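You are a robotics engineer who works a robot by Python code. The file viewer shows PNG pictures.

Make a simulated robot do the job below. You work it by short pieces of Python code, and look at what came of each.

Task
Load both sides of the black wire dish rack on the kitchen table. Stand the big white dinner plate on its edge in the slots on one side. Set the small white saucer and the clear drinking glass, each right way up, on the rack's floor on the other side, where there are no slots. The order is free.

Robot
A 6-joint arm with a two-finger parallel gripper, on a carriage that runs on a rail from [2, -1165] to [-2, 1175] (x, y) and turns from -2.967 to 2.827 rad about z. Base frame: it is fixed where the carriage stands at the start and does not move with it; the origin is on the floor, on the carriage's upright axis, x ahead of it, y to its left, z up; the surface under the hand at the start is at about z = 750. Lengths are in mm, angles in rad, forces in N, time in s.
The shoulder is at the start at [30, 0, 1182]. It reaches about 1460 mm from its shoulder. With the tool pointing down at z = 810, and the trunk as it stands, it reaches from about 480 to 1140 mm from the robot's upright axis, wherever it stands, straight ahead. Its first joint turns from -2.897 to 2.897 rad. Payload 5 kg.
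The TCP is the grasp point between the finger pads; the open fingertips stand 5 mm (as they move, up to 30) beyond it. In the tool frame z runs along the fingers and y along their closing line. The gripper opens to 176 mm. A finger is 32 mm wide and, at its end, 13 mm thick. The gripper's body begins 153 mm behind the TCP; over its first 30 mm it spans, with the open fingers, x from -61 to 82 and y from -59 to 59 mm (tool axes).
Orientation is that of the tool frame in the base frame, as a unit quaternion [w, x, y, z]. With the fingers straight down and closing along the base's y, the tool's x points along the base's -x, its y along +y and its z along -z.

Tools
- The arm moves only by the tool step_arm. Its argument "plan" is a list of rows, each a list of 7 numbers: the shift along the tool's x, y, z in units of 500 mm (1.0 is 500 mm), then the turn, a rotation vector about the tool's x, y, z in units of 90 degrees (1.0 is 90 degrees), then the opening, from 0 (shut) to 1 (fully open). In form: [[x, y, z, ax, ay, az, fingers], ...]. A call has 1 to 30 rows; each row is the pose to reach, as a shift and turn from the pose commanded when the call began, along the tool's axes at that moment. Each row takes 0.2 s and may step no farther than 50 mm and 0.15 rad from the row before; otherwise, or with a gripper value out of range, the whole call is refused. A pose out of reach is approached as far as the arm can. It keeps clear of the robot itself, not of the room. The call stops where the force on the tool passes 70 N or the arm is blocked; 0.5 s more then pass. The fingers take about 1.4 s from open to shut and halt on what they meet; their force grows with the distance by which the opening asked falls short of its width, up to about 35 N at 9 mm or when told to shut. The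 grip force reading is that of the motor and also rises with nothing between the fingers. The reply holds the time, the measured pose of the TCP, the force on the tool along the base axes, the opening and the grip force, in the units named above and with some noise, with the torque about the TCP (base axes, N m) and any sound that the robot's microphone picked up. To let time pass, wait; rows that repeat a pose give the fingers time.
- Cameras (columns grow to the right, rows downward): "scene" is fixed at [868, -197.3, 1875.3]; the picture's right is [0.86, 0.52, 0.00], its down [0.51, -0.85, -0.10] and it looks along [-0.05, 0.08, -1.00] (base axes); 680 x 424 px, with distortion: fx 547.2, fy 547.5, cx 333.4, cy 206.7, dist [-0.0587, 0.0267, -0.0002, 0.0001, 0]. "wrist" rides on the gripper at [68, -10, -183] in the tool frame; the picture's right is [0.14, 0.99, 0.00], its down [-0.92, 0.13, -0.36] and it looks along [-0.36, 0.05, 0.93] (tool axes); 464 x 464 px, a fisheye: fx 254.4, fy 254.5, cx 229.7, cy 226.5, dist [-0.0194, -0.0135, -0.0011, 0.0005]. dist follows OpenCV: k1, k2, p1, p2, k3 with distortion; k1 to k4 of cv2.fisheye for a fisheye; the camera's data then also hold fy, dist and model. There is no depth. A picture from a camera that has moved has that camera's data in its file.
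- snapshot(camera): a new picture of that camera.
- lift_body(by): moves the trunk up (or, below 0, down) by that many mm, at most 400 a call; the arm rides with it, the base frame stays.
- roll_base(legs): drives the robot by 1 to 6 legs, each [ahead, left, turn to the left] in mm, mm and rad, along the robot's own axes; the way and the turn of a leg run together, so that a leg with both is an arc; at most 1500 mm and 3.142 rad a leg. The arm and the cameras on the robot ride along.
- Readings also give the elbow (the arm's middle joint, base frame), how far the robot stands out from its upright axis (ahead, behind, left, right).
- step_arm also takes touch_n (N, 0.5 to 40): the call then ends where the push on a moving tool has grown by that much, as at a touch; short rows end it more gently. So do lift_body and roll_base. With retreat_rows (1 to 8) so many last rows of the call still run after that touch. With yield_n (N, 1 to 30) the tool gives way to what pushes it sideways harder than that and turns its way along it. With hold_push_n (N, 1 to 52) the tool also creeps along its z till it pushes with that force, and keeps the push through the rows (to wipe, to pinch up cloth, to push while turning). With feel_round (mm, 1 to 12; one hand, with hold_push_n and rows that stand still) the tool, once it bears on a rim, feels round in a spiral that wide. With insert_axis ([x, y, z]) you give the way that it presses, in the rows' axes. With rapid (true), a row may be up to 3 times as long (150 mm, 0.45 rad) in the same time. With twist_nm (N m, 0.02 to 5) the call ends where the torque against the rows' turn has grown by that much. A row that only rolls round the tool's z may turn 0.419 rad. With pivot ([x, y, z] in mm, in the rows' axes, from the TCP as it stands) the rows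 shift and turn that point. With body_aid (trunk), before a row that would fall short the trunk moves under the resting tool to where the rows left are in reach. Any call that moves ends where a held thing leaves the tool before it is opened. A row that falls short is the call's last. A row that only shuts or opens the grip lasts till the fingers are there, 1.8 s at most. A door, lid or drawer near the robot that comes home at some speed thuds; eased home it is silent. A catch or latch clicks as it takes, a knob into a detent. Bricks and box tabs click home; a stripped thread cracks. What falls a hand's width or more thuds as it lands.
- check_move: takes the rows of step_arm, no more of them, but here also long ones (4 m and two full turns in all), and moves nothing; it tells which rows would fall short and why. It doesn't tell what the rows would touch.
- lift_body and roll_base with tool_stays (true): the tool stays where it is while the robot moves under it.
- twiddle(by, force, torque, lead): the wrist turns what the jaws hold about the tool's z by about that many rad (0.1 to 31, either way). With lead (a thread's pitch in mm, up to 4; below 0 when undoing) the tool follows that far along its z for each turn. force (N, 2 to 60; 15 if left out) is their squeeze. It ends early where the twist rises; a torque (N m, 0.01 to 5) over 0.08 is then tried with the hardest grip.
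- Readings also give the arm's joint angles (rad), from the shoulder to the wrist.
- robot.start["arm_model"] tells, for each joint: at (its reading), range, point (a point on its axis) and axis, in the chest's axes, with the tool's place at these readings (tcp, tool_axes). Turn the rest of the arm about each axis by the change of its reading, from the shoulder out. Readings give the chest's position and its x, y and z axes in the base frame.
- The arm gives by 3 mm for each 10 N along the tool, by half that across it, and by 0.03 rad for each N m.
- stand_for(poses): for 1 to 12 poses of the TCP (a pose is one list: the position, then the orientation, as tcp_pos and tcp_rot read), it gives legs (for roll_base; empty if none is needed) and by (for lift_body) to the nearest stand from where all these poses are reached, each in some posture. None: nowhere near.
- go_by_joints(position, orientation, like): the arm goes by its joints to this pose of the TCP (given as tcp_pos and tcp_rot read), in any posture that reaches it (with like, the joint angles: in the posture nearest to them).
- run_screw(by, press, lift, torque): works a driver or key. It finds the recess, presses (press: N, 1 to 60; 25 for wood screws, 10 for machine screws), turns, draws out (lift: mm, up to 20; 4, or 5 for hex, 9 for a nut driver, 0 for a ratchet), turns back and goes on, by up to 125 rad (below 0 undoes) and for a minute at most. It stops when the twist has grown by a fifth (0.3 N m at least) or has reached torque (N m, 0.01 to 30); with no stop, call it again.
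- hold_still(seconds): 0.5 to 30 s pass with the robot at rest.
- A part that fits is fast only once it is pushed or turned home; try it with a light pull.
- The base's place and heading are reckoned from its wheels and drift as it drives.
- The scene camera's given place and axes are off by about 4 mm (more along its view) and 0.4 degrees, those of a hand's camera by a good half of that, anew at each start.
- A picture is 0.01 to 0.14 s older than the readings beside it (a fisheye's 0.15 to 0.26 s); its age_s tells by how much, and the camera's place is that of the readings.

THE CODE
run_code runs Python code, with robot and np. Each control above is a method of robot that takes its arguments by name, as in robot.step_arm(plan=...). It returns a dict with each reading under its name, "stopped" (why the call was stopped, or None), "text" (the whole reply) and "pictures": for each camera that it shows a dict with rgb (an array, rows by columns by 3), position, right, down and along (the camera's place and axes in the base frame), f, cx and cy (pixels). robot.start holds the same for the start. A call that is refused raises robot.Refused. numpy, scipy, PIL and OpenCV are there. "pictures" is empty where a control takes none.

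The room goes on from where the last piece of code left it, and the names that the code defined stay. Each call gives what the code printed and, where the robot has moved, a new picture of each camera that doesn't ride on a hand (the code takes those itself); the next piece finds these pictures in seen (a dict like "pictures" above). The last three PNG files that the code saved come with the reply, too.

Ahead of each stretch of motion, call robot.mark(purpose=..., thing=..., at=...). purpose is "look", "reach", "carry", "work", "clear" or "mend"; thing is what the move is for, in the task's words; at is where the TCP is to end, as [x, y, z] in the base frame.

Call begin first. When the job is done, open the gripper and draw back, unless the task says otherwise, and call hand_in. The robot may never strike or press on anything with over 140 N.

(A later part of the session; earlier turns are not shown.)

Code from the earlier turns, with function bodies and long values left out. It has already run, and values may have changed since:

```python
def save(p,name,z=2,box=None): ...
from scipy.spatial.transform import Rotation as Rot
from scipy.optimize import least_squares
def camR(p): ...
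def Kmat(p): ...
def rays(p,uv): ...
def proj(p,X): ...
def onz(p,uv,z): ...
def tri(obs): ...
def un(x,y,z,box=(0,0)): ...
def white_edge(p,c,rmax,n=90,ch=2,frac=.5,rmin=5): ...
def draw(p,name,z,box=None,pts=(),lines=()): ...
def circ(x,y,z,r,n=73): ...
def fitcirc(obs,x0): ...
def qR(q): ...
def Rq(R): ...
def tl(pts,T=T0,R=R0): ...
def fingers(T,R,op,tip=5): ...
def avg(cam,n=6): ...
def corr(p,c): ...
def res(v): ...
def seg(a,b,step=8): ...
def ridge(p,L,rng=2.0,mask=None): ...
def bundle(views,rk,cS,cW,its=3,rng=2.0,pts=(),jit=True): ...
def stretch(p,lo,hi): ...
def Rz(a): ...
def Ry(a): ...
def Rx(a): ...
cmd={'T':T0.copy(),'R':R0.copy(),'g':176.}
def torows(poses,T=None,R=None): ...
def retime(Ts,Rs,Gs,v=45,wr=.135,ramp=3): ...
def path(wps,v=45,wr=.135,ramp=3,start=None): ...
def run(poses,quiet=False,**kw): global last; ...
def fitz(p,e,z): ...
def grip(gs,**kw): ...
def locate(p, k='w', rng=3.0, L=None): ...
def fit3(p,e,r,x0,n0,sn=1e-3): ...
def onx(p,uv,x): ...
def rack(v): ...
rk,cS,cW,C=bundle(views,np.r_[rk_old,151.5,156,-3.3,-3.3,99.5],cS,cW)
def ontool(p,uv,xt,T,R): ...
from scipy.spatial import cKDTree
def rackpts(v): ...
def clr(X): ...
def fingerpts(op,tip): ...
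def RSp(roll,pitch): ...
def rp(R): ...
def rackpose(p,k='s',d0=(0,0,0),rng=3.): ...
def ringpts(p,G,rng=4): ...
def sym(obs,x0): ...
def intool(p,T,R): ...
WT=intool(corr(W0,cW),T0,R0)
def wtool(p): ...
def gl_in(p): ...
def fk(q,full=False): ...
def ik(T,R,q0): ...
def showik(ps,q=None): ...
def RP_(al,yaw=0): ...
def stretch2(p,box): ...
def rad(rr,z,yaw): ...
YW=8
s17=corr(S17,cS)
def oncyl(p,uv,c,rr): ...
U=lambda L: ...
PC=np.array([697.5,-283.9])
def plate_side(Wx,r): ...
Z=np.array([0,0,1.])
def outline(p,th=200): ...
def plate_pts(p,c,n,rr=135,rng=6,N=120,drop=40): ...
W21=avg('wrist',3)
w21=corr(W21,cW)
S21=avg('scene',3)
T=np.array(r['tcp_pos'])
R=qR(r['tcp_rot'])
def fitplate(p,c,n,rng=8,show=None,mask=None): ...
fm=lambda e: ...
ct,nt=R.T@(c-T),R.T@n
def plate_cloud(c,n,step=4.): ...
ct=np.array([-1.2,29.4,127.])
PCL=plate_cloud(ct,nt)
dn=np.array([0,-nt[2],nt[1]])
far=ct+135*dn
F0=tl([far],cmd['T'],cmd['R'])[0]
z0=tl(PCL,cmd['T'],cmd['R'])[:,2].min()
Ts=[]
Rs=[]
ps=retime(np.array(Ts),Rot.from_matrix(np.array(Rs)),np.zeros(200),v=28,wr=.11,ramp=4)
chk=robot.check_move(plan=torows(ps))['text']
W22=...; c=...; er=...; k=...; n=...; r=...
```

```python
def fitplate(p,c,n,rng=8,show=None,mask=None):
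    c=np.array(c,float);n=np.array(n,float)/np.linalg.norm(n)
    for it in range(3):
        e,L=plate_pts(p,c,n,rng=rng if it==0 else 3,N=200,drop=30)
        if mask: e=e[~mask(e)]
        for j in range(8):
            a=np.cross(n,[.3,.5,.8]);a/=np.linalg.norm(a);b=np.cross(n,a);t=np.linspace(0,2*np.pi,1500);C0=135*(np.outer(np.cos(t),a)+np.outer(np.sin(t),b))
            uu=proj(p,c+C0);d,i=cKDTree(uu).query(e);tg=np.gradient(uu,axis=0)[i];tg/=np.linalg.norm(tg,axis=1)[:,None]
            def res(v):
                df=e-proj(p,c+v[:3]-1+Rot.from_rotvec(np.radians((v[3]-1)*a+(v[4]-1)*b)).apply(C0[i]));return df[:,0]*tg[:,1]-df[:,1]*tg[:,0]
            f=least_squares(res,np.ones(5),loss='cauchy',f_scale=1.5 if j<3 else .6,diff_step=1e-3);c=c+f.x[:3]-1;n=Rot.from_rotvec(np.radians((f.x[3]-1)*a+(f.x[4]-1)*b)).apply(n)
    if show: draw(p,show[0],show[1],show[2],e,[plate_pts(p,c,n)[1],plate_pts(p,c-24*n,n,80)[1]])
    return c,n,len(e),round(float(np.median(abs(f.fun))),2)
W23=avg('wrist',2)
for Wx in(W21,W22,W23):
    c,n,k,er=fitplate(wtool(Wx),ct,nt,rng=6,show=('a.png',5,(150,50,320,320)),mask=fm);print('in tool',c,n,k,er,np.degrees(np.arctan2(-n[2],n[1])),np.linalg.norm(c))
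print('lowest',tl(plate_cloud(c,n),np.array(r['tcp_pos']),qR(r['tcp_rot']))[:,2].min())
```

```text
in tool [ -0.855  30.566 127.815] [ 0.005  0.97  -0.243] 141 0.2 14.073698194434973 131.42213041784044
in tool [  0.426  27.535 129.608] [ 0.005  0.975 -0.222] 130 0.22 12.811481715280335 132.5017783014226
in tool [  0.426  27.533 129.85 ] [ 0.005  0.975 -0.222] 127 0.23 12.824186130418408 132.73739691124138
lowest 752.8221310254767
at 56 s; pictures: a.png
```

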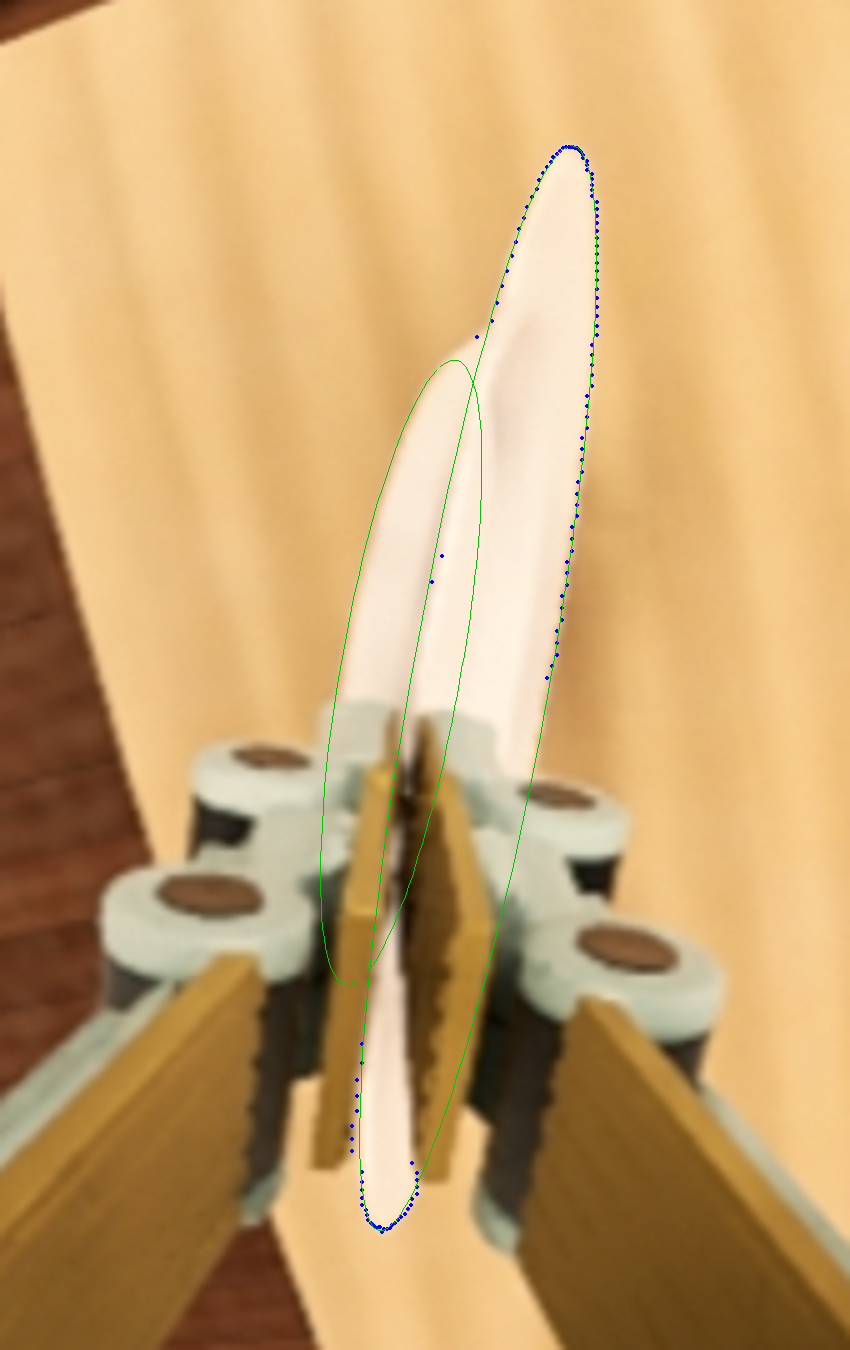

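```python
ct,nt=c.copy(),n.copy();PCL=plate_cloud(ct,nt,2.)
def slotpose(xb,yc,zb,lean):
    N=Rz(rk[2])@np.array([-np.cos(np.radians(lean)),0,np.sin(np.radians(lean))])
    R_=RP_(90-lean+12.8,180);v=np.cross(R_@nt,N);R_=Rot.from_rotvec(v).as_matrix()@R_
    up=Z-N*N[2];up/=np.linalg.norm(up);cc=np.array([xb,yc,zb])+135*up
    return cc-R_@ct,R_,0
glassP=np.vstack([circ(1082,20,z,40,100) for z in range(771,865,4)]);gtree=cKDTree(glassP)
wp=[([828,-274,1095],RP_(99,82),0),([862,-150,1168],RP_(101,122),0),([940,70,1172],RP_(102.5,170),0),slotpose(964,125,862,0)]
ps=path(wp,v=27,wr=.11,ramp=6)
cl=[(clr(tl(PCL,t,R))[0],round(gtree.query(tl(PCL,t,R))[0].min())) for t,R,g in ps];print(len(ps),cl)
chk=robot.check_move(plan=torows(ps[-29:]+[slotpose(953,126,765,2)]))['text'];print(chk,wp[-1][0])
if chk.startswith('every') and min(x[0] for x in cl)>14 and len(ps)<=30:
    robot.mark(purpose='carry',thing='big white dinner plate',at=[970,126,1034])
    r=run(ps)
    W24=avg('wrist',3);w24=locate(W24)
    c,n,k,er=fitplate(wtool(W24),ct,nt,rng=5,mask=fm);print('in tool',c,n,k,er,np.linalg.norm(c))
    def toworld(wx,c,n):
        M=camR(wx)@camR(WT).T;cc=M@(c-WT['position'])+wx['position'];N=M@n;up=Z-N*N[2];up/=np.linalg.norm(up);return cc,N,cc-135*up
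    cc,N,bt=toworld(w24,c,n);print('centre',cc,'normal',N,'bottom',bt)
    draw(w24,'a.png',3,(0,0,464,380),lines=rack(rk)+[plate_pts(w24,cc,N)[1]])
```

```text
28 [(231.4, 323), (231.1, 320), (228.7, 314), (223.7, 306), (217.3, 294), (203.5, 278), (186.1, 261), (167.0, 242), (146.8, 223), (126.5, 205), (106.5, 187), (87.2, 171), (68.8, 156), (52.8, 143), (41.0, 133), (33.9, 126), (31.2, 122), (31.6, 121), (34.6, 120), (38.9, 121), (44.9, 120), (52.7, 118), (61.3, 113), (50.4, 105), (36.2, 95), (26.1, 88), (20.9, 83), (19.5, 82)]
every row is in reach [ 962.024  125.427 1129.722]
time_s: 62.4
tcp_pos: [966.2, 124.5, 1127.7]
tcp_rot: [0.075, -0.703, 0.704, -0.073]
contact_force: [-0.6, -0.3, -5.7]
moment: [0.01, 0.13, 0.03]
opening: 2.9
grip_force: 30.2
joint angles: [-0.14, 0.688, 0.0, 1.419, -0.035, 0.826, -1.408]
elbow: [474.3, 62.0, 1658.0]
joints allow a turn about the tool's z of: [4.363, -1.571]
trunk travel left (down, up): [-149.0, 201.0]
robot x, y, heading: [-2.8, -2.2, -0.003]
stands out: [991.0, 247.0, 1405.0, 1395.0]
chest position: [0.6, -0.0, 1181.6]
chest axes: [[1.0, 0.0, -0.0002], [0.0, 1.0, -0.0001], [0.0002, 0.0001, 1.0]]
err [ 4.176 -0.927 -2.022] [ 0.17   0.815 -0.034]
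loc 452 [ 0.085 -0.239  0.456 -0.122 -0.362 -1.166]
in tool [  0.262  31.107 128.482] [ 0.005  0.967 -0.256] 118 0.21 132.19423876087112
centre [962.123 123.452 995.97 ] normal [-0.999  0.002  0.042] bottom [956.386 123.465 861.092]
at 62 s; pictures: scene, a.png
```

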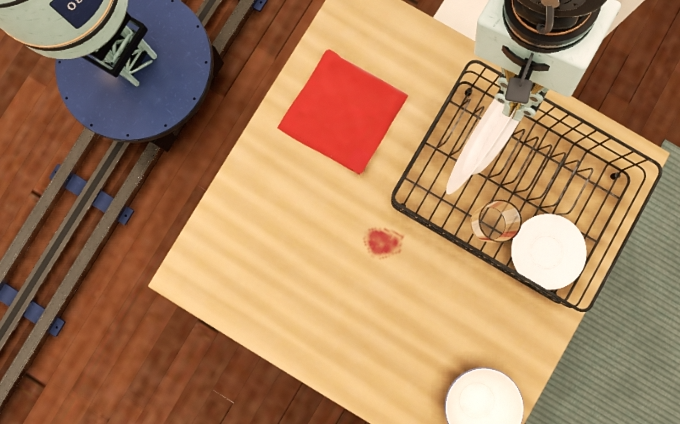

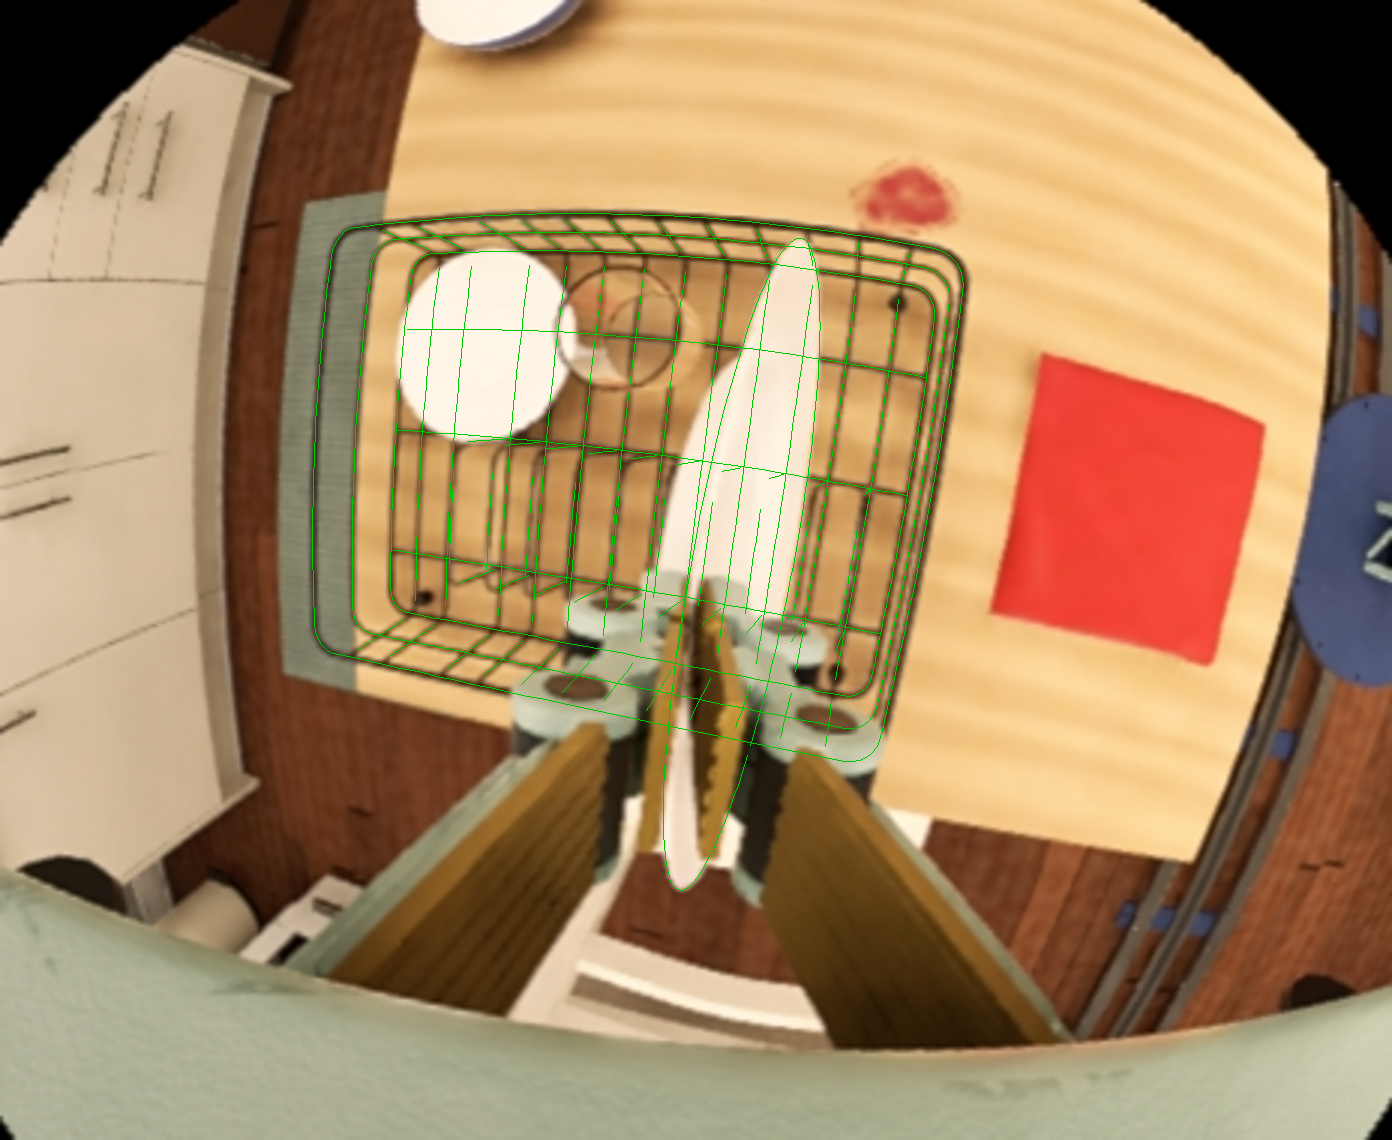

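```python
def plpose(xb,yc,zb,lean):
    N=Rz(rk[2])@np.array([-np.cos(np.radians(lean)),0,np.sin(np.radians(lean))]);up=Z-N*N[2];up/=np.linalg.norm(up);return np.array([xb,yc,zb])+135*up,N
for zb in(830,800,785,768):
    print(zb,[(xb,clr(plate_cloud(*plpose(xb,125,zb,1),1.5))[0]) for xb in(951,952,953,954,955,956,957,959,962)])
def rel(xb,yc,zb,lean):
    c2,N2=plpose(xb,yc,zb,lean);dR=Rot.from_rotvec(np.cross(N,N2)).as_matrix();return c2+dR@(cmd['T']-cc),dR@cmd['R'],0
ps=path([rel(961,124.5,845,1.3),rel(959,125,820,1),rel(956,125,799,1)],v=12,ramp=2)
print(len(ps));r=run(ps)
W25=avg('wrist',3);w25=locate(W25)
c,n,k,er=fitplate(wtool(W25),c,n,rng=5,mask=fm);print('in tool',c,n,k,er,np.linalg.norm(c))
cc,N,bt=toworld(w25,c,n);print('centre',cc,'normal',N,'bottom',bt)
save(W25,'a.png',5,(130,50,350,320));S25=avg('scene',3);draw(corr(S25,cS),'b.png',7,(410,50,570,230),lines=[plate_pts(w25,cc,N)[1]])
```

```text
830 [(951, -1.4), (952, -1.2), (953, -1.0), (954, -0.8), (955, 0.1), (956, 1.1), (957, 2.1), (959, 4.1), (962, 7.1)]
800 [(951, -1.1), (952, -1.0), (953, -0.2), (954, 0.8), (955, 1.7), (956, 2.7), (957, 3.7), (959, 4.4), (962, 2.3)]
785 [(951, -0.9), (952, 0.0), (953, 1.0), (954, 1.6), (955, 0.6), (956, -0.4), (957, -1.4), (959, -0.9), (962, -1.2)]
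768 [(951, 0.4), (952, 1.4), (953, 1.1), (954, 0.1), (955, -0.8), (956, -1.2), (957, -1.2), (959, -1.1), (962, -1.0)]
7
time_s: 64.2
tcp_pos: [958.9, 125.8, 1065.9]
tcp_rot: [-0.084, 0.706, -0.699, 0.081]
contact_force: [0.1, 0.4, -5.4]
moment: [0.01, 0.1, 0.02]
opening: 2.9
grip_force: 30.3
joint angles: [-0.145, 0.716, 0.0, 1.517, -0.049, 0.677, -1.4]
elbow: [482.9, 66.8, 1641.2]
joints allow a turn about the tool's z of: [4.363, -1.571]
trunk travel left (down, up): [-149.0, 201.0]
robot x, y, heading: [-2.8, -2.2, -0.003]
stands out: [983.0, 247.0, 1405.0, 1395.0]
chest position: [0.6, -0.1, 1181.6]
chest axes: [[1.0, 0.0, -0.0002], [0.0, 1.0, 0.0], [0.0002, 0.0, 1.0]]
err [ 4.006 -1.142 -1.787] [0.159 0.864 0.229]
loc 481 [ 0.006 -0.05  -0.057 -0.462 -1.79   0.544]
in tool [  0.431  31.65  128.273] [ 0.003  0.965 -0.262] 105 0.22 132.1211082571492
centre [955.86  125.299 932.818] normal [-1.    -0.013  0.025] bottom [952.495 125.255 797.86 ]
at 64 s; pictures: scene, a.png, b.png
```

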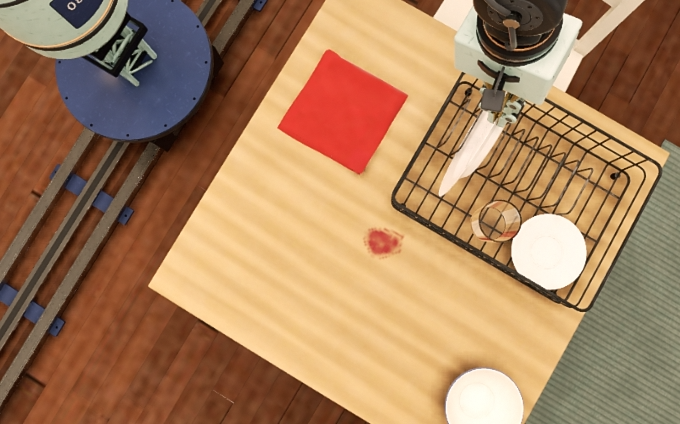

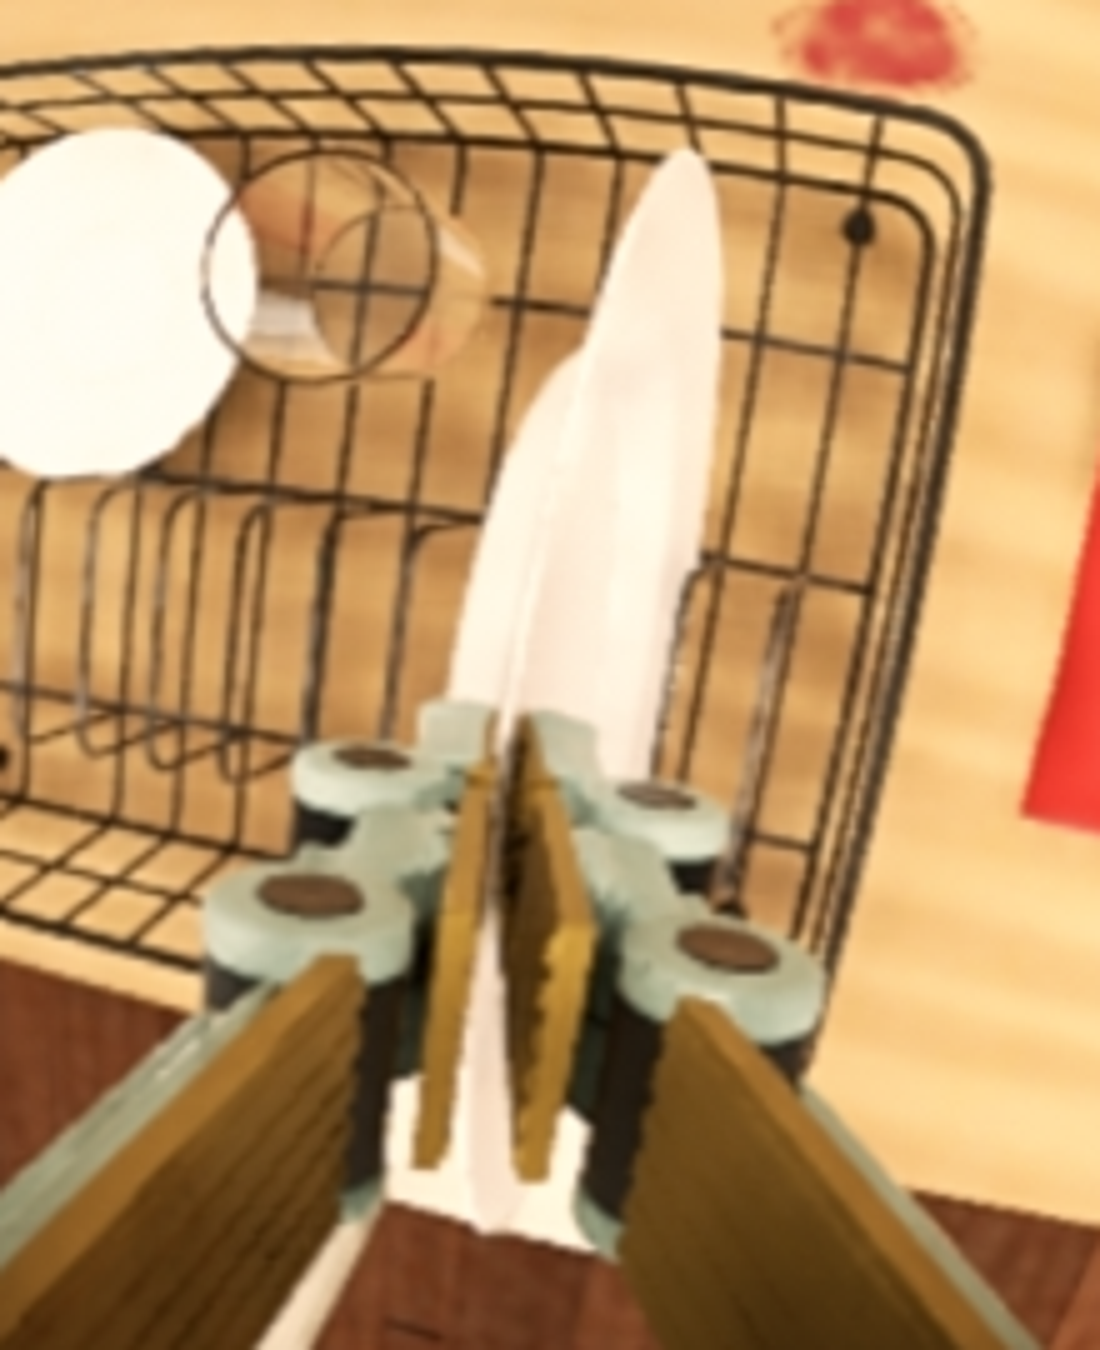

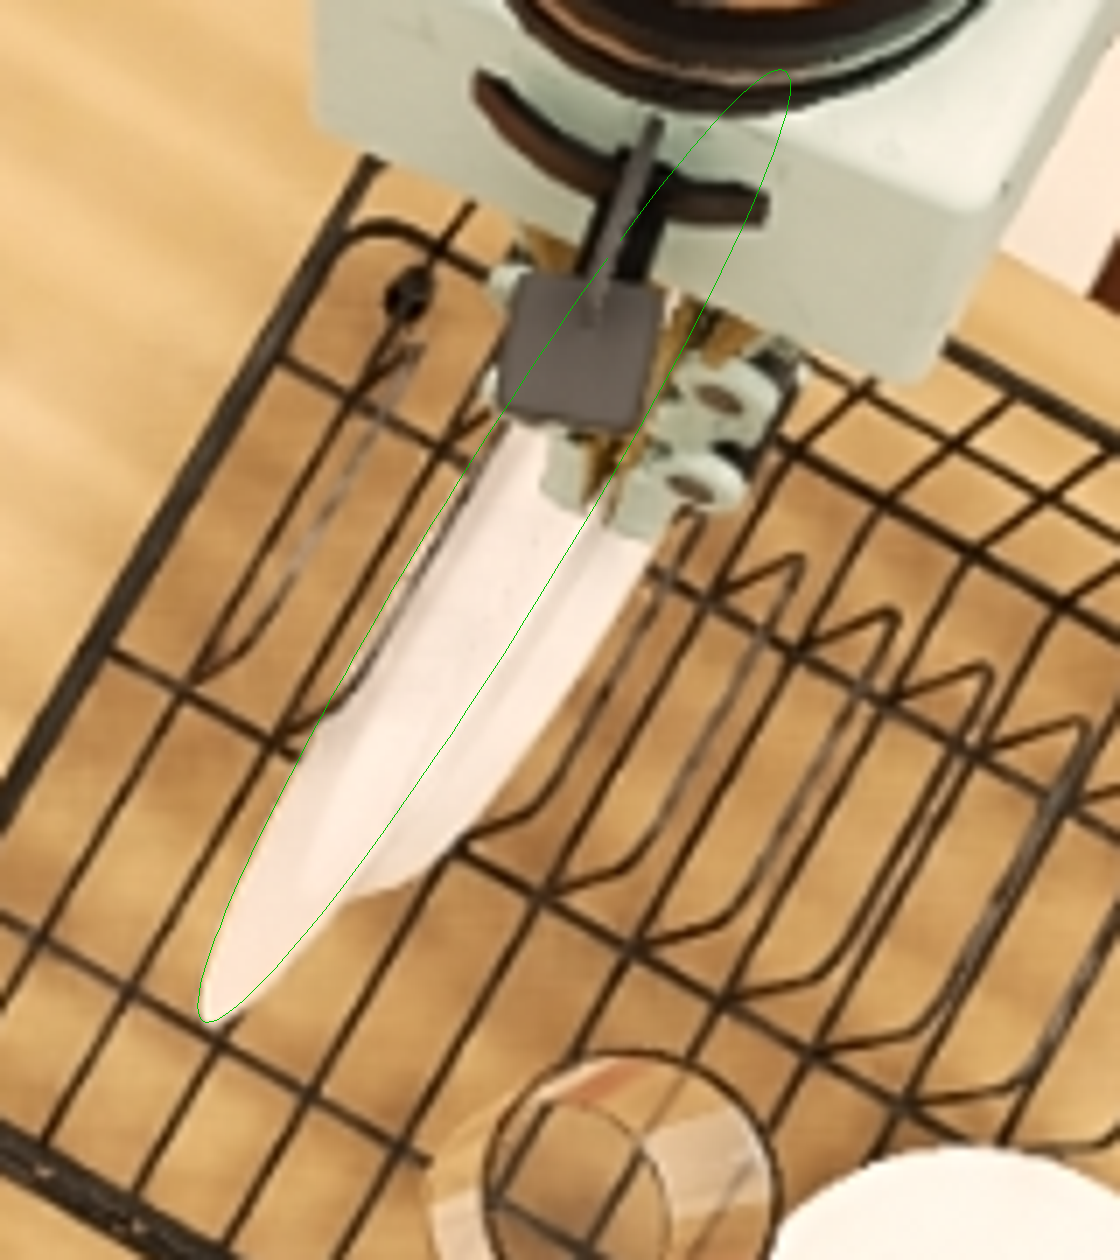

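```python
ps=path([rel(953,126,785,1.2),rel(952,126.5,768,1.8),rel(951.6,126.5,758,2)],v=4,ramp=1)
print(len(ps));r=run(ps,touch_n=5)
W26=avg('wrist',3);w26=locate(W26)
c,n,k,er=fitplate(wtool(W26),c,n,rng=5,mask=fm);print('in tool',c,n,k,er,np.linalg.norm(c))
cc,N,bt=toworld(w26,c,n);print('centre',cc,'normal',N,'bottom',bt)
save(W26,'a.png',5,(130,50,350,320));S26=avg('scene',3);print(rackpose(S26));draw(corr(S26,cS),'b.png',7,(410,50,570,230),lines=[plate_pts(w26,cc,N)[1]])
for t,R,g in ps: print(t)
```

```text
11
STOPPED stopped in row 10: the force on the tool changed by as much as was asked; the commanded pose now lies on the row's line, as far along as the tool got
time_s: 66.6
tcp_pos: [958.6, 128.1, 1038.9]
tcp_rot: [0.084, -0.701, 0.703, -0.082]
contact_force: [-0.6, -1.2, -6.3]
moment: [-0.08, 0.34, -0.01]
opening: 3.1
grip_force: 29.7
joint angles: [-0.147, 0.738, 0.0, 1.532, -0.049, 0.637, -1.386]
elbow: [495.3, 67.6, 1633.1]
joints allow a turn about the tool's z of: [4.363, -1.571]
trunk travel left (down, up): [-149.0, 201.0]
robot x, y, heading: [-2.8, -2.2, -0.003]
stands out: [983.0, 247.0, 1405.0, 1395.0]
chest position: [0.7, -0.1, 1181.6]
chest axes: [[1.0, 0.0, -0.0002], [0.0, 1.0, 0.0], [0.0002, 0.0, 1.0]]
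stopped in row 10: the force on the tool changed by as much as was asked; the commanded pose now lies on the row's line, as far along as the tool got
err [0. 0. 0.] [0. 0. 0.]
loc 478 [ 0.006  0.022  0.007 -0.532 -0.828  0.388]
in tool [  0.094  31.892 124.882] [ 0.003  0.964 -0.266] 89 0.28 128.88953283660055
centre [955.547 127.802 910.079] normal [-1.    -0.003  0.03 ] bottom [951.493 127.79  775.14 ]
[ 0.02   0.047 -0.002]
[ 954.649  127.127 1064.984]
[ 954.438  127.369 1061.15 ]
[ 954.349  127.577 1057.309]
[ 954.363  127.744 1053.465]
[ 954.666  127.904 1049.633]
[ 955.172  128.049 1045.821]
[ 955.716  128.156 1042.014]
[ 956.133  128.206 1038.189]
[ 956.387  128.21  1034.35 ]
[ 956.593  128.212 1030.508]
[ 956.703  128.213 1027.789]
at 67 s; pictures: scene, a.png, b.png
```

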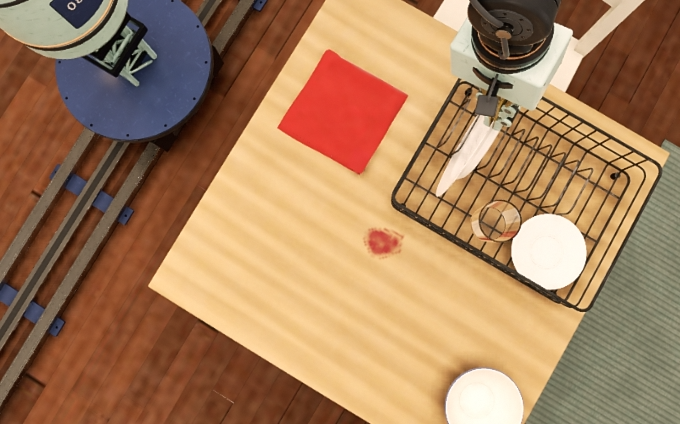

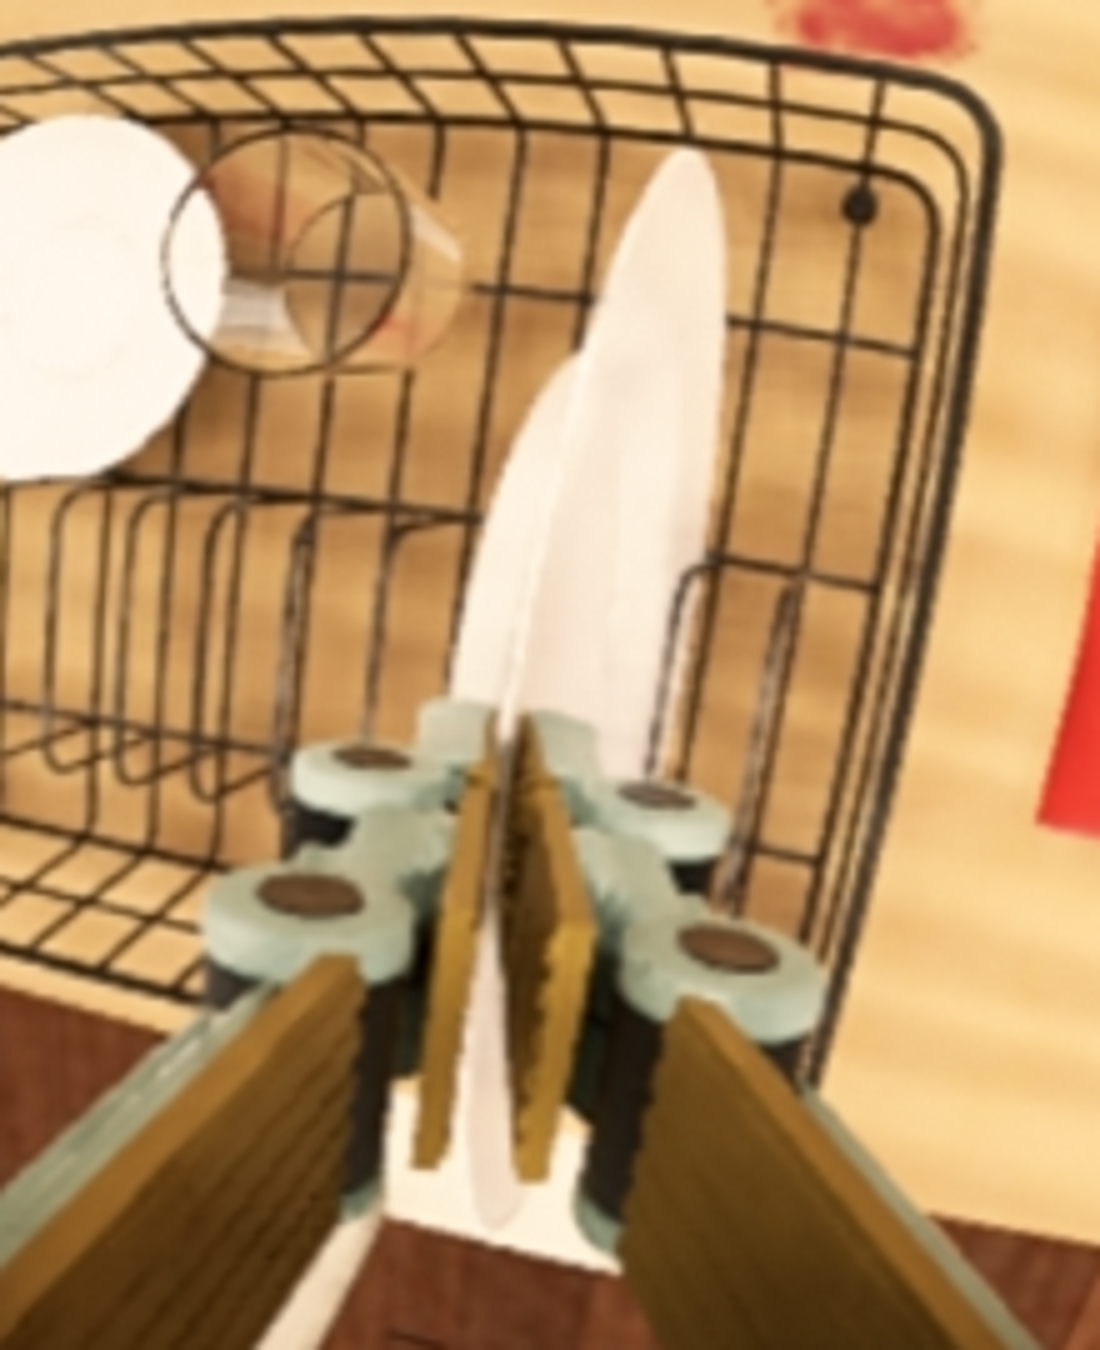

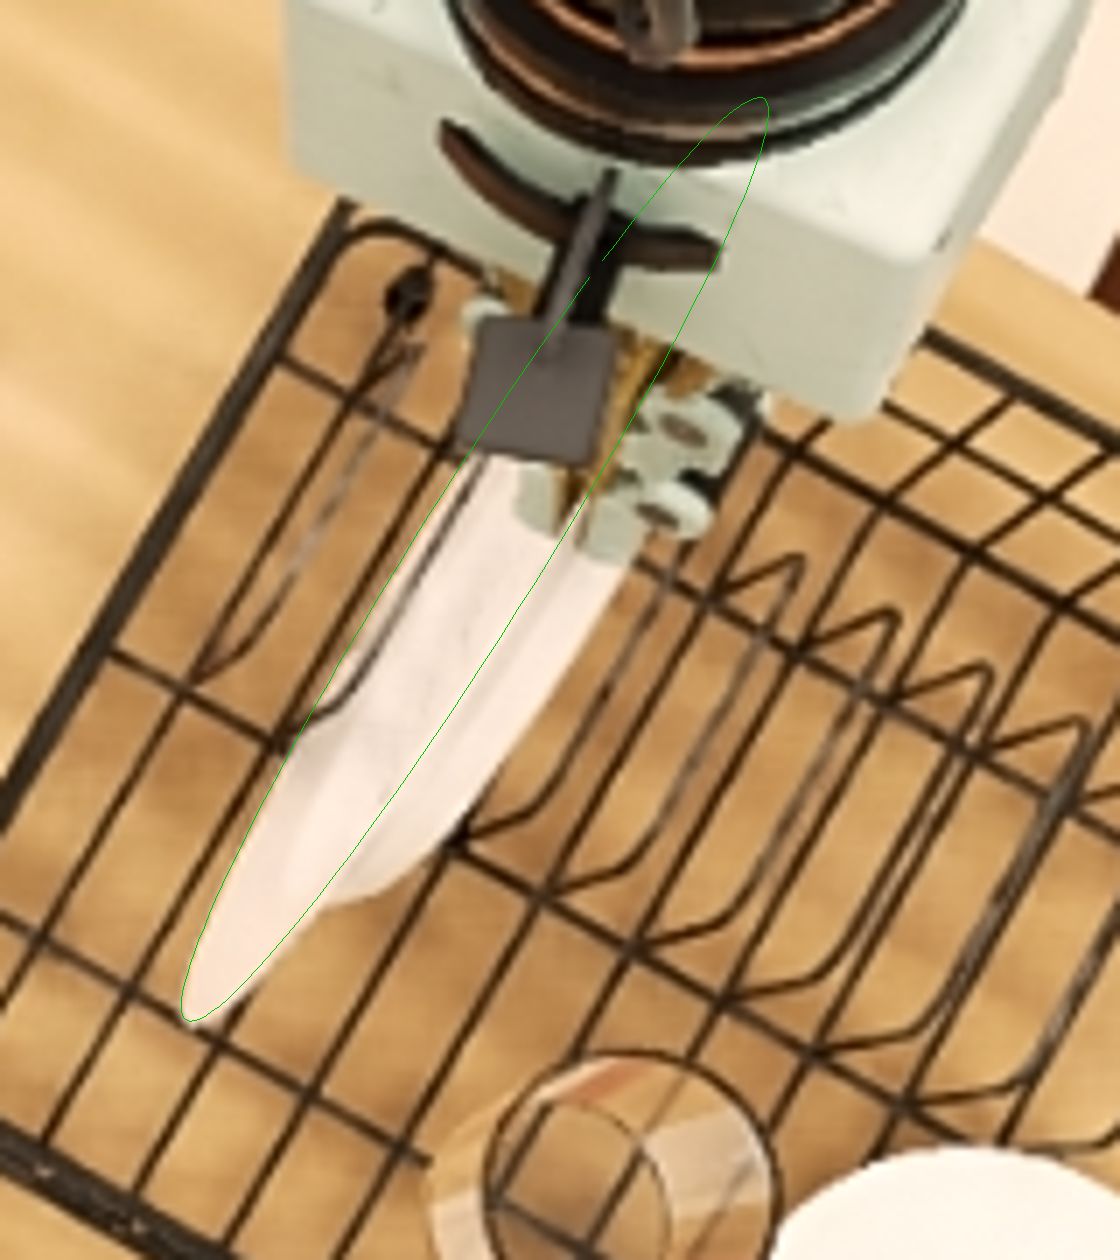

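```python
r=run([rel(bt[0],bt[1],bt[2]-2.5,2.2),rel(bt[0]-.3,bt[1],bt[2]-4.5,2.8)])
W27=avg('wrist',3);w27=locate(W27)
c,n,k,er=fitplate(wtool(W27),c,n,rng=5,mask=fm,show=('a.png',5,(150,50,320,320)));print('in tool',c,n,k,er,np.linalg.norm(c))
cc,N,bt=toworld(w27,c,n);print('centre',cc,'normal',N,'bottom',bt)
```

```text
time_s: 67.3
tcp_pos: [963.5, 126.7, 1038.9]
tcp_rot: [-0.077, 0.704, -0.703, 0.073]
contact_force: [-2.5, 1.3, 4.1]
moment: [0.13, 0.45, 0.02]
opening: 3.1
grip_force: 30.3
joint angles: [-0.145, 0.754, 0.0, 1.496, -0.04, 0.681, -1.396]
elbow: [501.5, 68.4, 1624.1]
joints allow a turn about the tool's z of: [4.363, -1.571]
trunk travel left (down, up): [-149.0, 201.0]
robot x, y, heading: [-2.8, -2.2, -0.003]
stands out: [988.0, 247.0, 1405.0, 1395.0]
chest position: [0.3, -0.1, 1181.7]
chest axes: [[1.0, 0.0, 0.0001], [0.0, 1.0, 0.0], [-0.0001, 0.0, 1.0]]
err [ 0.234 -1.426  4.681] [0.136 0.236 0.168]
loc 522 [-0.057 -0.047  0.05   0.473 -0.132 -0.223]
in tool [ -0.333  32.03  123.996] [ 0.008  0.964 -0.265] 92 0.25 128.06629174417665
centre [956.52  127.995 910.73 ] normal [-0.999 -0.009  0.05 ] bottom [949.731 127.935 775.901]
at 67 s; pictures: scene, a.png
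```

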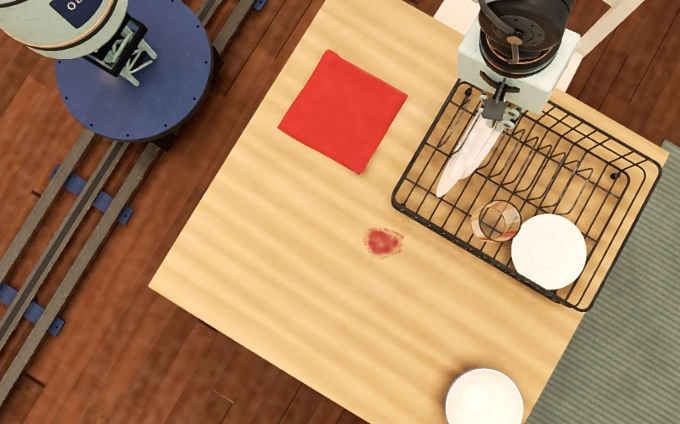

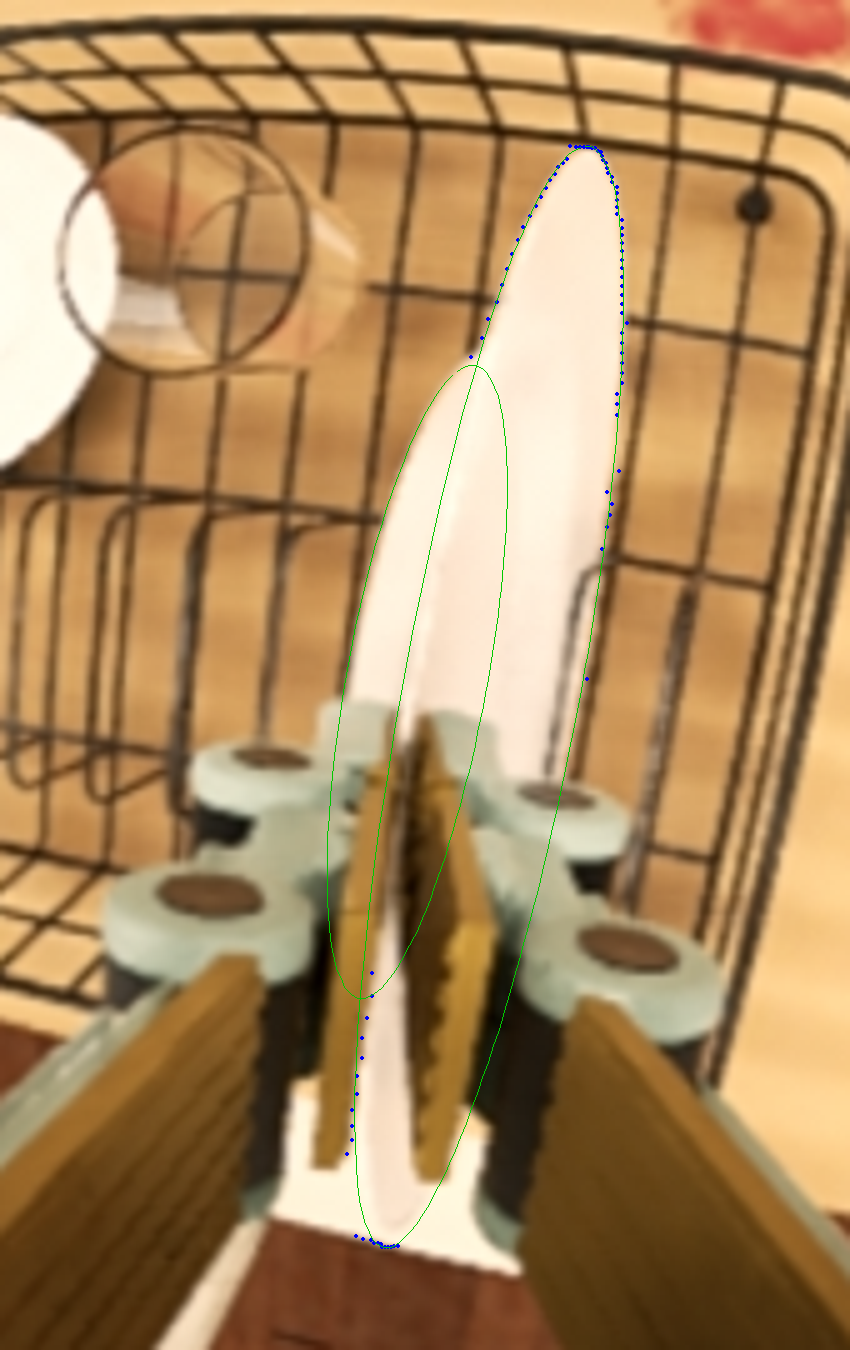

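```python
robot.mark(purpose='clear',thing='big white dinner plate',at=[970,127,1130])
Tc=cmd['T'].copy();Rc=cmd['R']
r=run([(Tc+[a,0,b],Rc,g) for a,b,g in((.5,1.5,13),(1.5,3,20),(3,4.5,30),(4,6,42),(4.5,7,50))])
W28=avg('wrist',3);w28=locate(W28);S28=avg('scene',3)
save(W28,'a.png',5,(130,50,350,320));save(S28,'b.png',7,(410,50,570,230))
```

```text
time_s: 68.5
tcp_pos: [967.0, 126.2, 1042.4]
tcp_rot: [0.078, -0.703, 0.703, -0.077]
contact_force: [0.8, -0.2, 0.5]
moment: [0.03, -0.03, 0.0]
opening: 50.5
grip_force: 0.2
joint angles: [-0.145, 0.754, 0.0, 1.487, -0.047, 0.684, -1.391]
elbow: [503.1, 68.0, 1626.8]
joints allow a turn about the tool's z of: [4.363, -1.571]
trunk travel left (down, up): [-149.0, 201.0]
robot x, y, heading: [-2.8, -2.2, -0.003]
stands out: [1017.0, 247.0, 1405.0, 1395.0]
chest position: [0.3, -0.2, 1181.6]
chest axes: [[1.0, 0.0, 0.0001], [0.0, 1.0, 0.0001], [-0.0001, -0.0001, 1.0]]
err [-0.766 -1.926  1.181] [-0.097 -0.175  0.061]
loc 482 [-0.062  0.116  0.048 -1.004 -1.134  1.355]
at 68 s; pictures: scene, a.png, b.png
```

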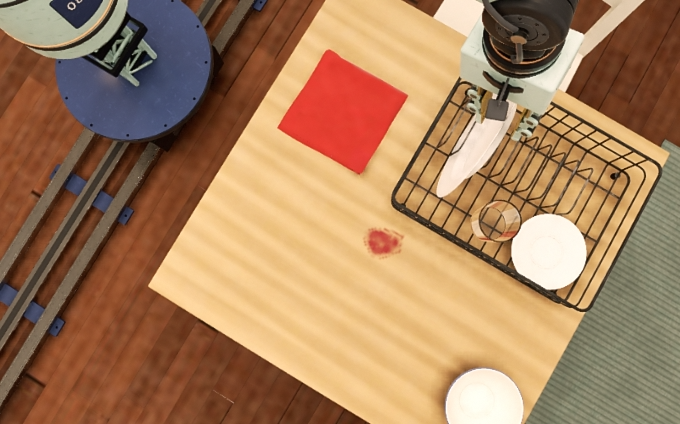

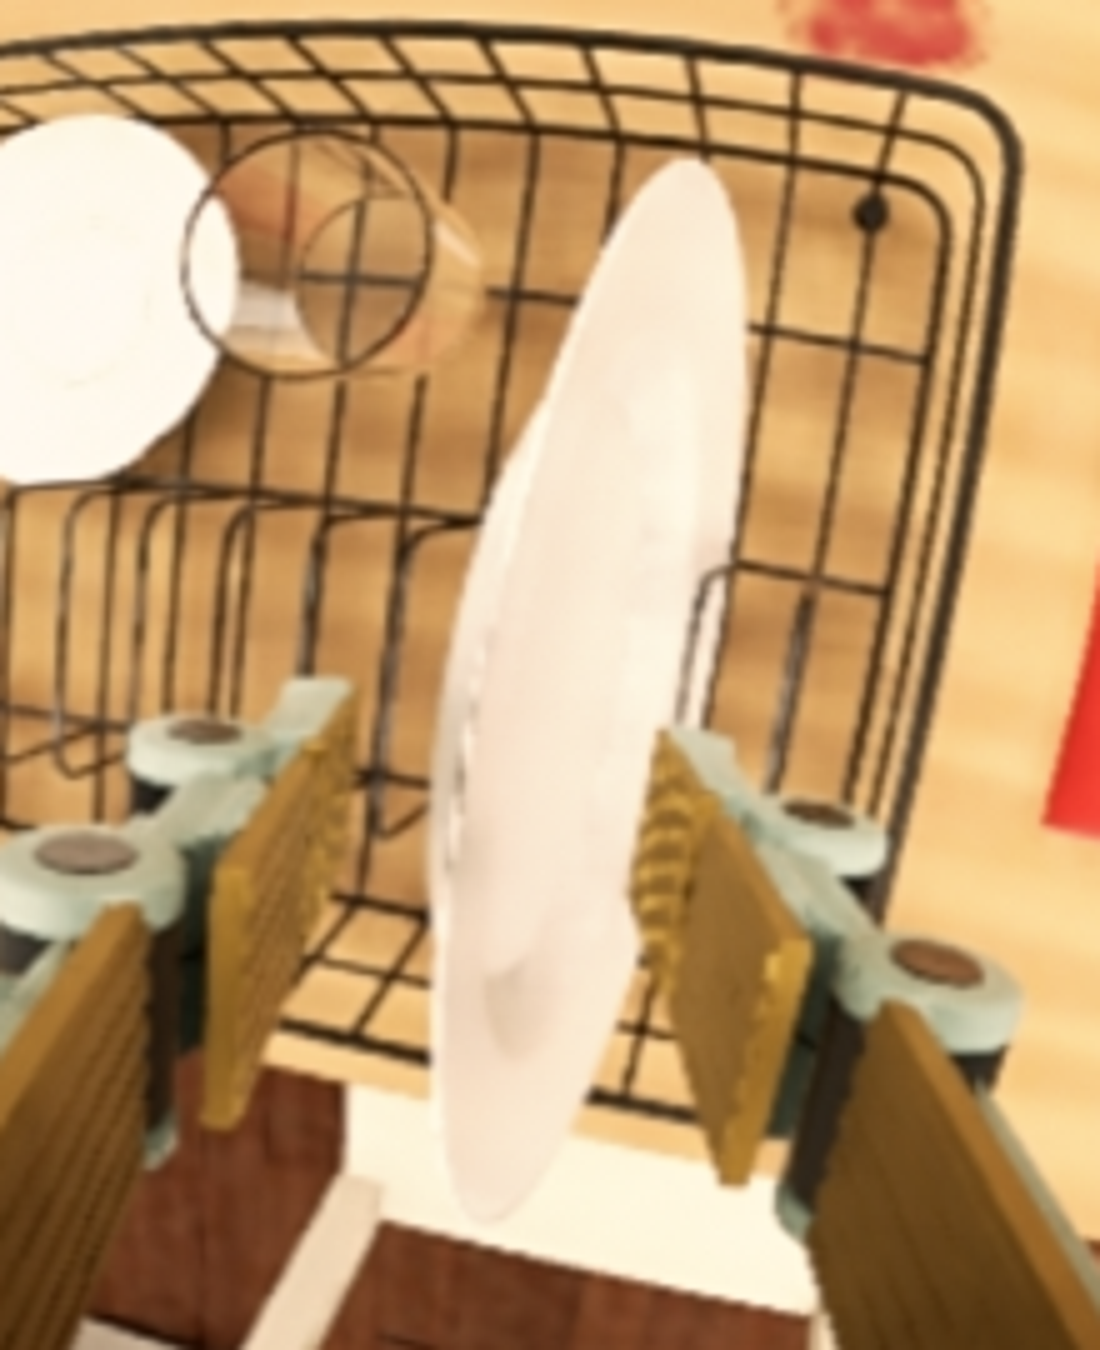

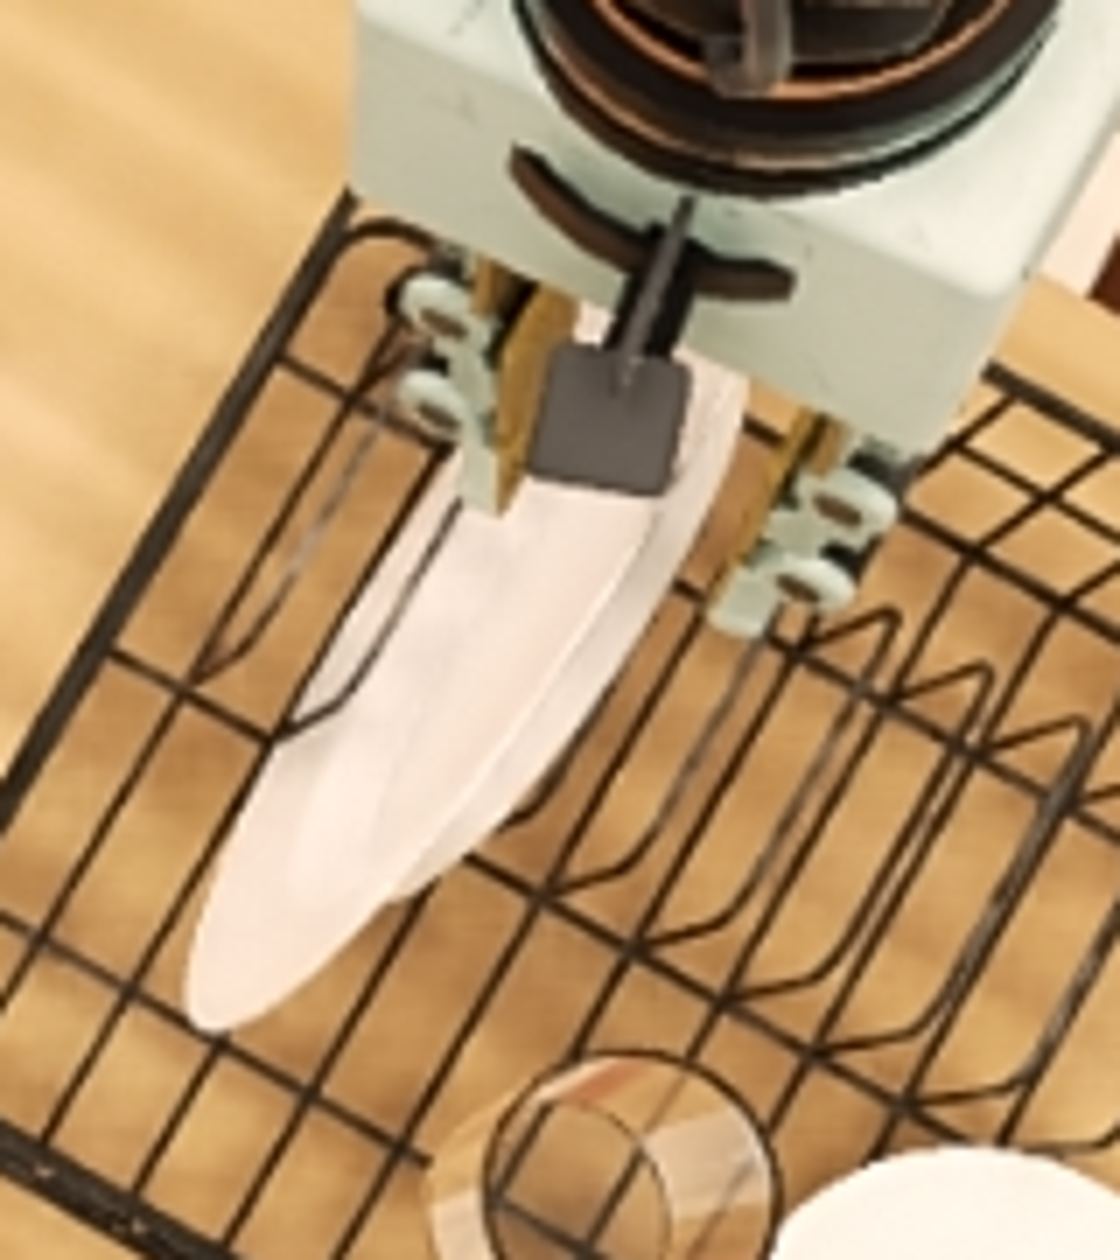

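```python
robot.mark(purpose='clear',thing='big white dinner plate',at=[840,128,1170])
Tc=cmd['T'].copy()
ps=path([(Tc+[-8,0,62],Rc,110),([840,128,1170],Rc,176)],v=32,ramp=3)
r=run(ps)
W29=avg('wrist',4);w29=locate(W29);S29=avg('scene',4);s29=corr(S29,cS)
print('rack vs start',rk[:3]+rackpose(S29)-np.array([1090.2,105.8,0]))
print('plate',fitplate(s29,[962,127,905],[-.995,0,.1],rng=4))
g=ringpts(s29,[1082,20,862,38.6],2);g2=ringpts(w29,[1082,20,862,38.6],2);print('glass',fitcirc([(s29,g),(w29,g2)],[1082,20,862,38.6]))
print('saucer',fitz(s29,white_edge(S29,(549,252),48,rmin=25),792))
save(S29,'a.png',2);save(S29,'b.png',4,(380,40,680,320));save(W29,'c.png',3,(0,0,464,380))
```

```text
time_s: 70.7
tcp_pos: [837.7, 128.8, 1170.0]
tcp_rot: [0.077, -0.702, 0.704, -0.078]
contact_force: [-0.5, 0.9, -0.5]
moment: [-0.01, -0.03, 0.0]
opening: 174.8
grip_force: 0.0
joint angles: [-0.173, 0.48, 0.0, 1.723, -0.058, 0.723, -1.358]
elbow: [363.6, 58.0, 1735.8]
joints allow a turn about the tool's z of: [4.363, -1.571]
trunk travel left (down, up): [-149.0, 201.0]
robot x, y, heading: [-2.8, -2.2, -0.003]
stands out: [943.0, 247.0, 1405.0, 1395.0]
chest position: [0.3, -0.1, 1181.6]
chest axes: [[1.0, 0.0, 0.0], [0.0, 1.0, 0.0], [0.0, 0.0, 1.0]]
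err [-2.3  0.8  0. ] [-0.241 -0.175 -0.118]
loc 345 [ 0.164 -0.252 -0.092 -0.944 -0.281 -1.377]
rack vs start [1.595 0.208 0.264]
plate (array([960.645, 125.921, 917.154]), array([-0.994, -0.004,  0.108]), 129, 0.2)
glass (array([1082.073,   19.889,  861.147,   38.676]), np.float64(0.4971664966360392))
saucer (array([1210.286,   31.744,   74.704]), np.float64(1.9095089077095555))
at 71 s; pictures: scene, a.png, b.png, c.png
```

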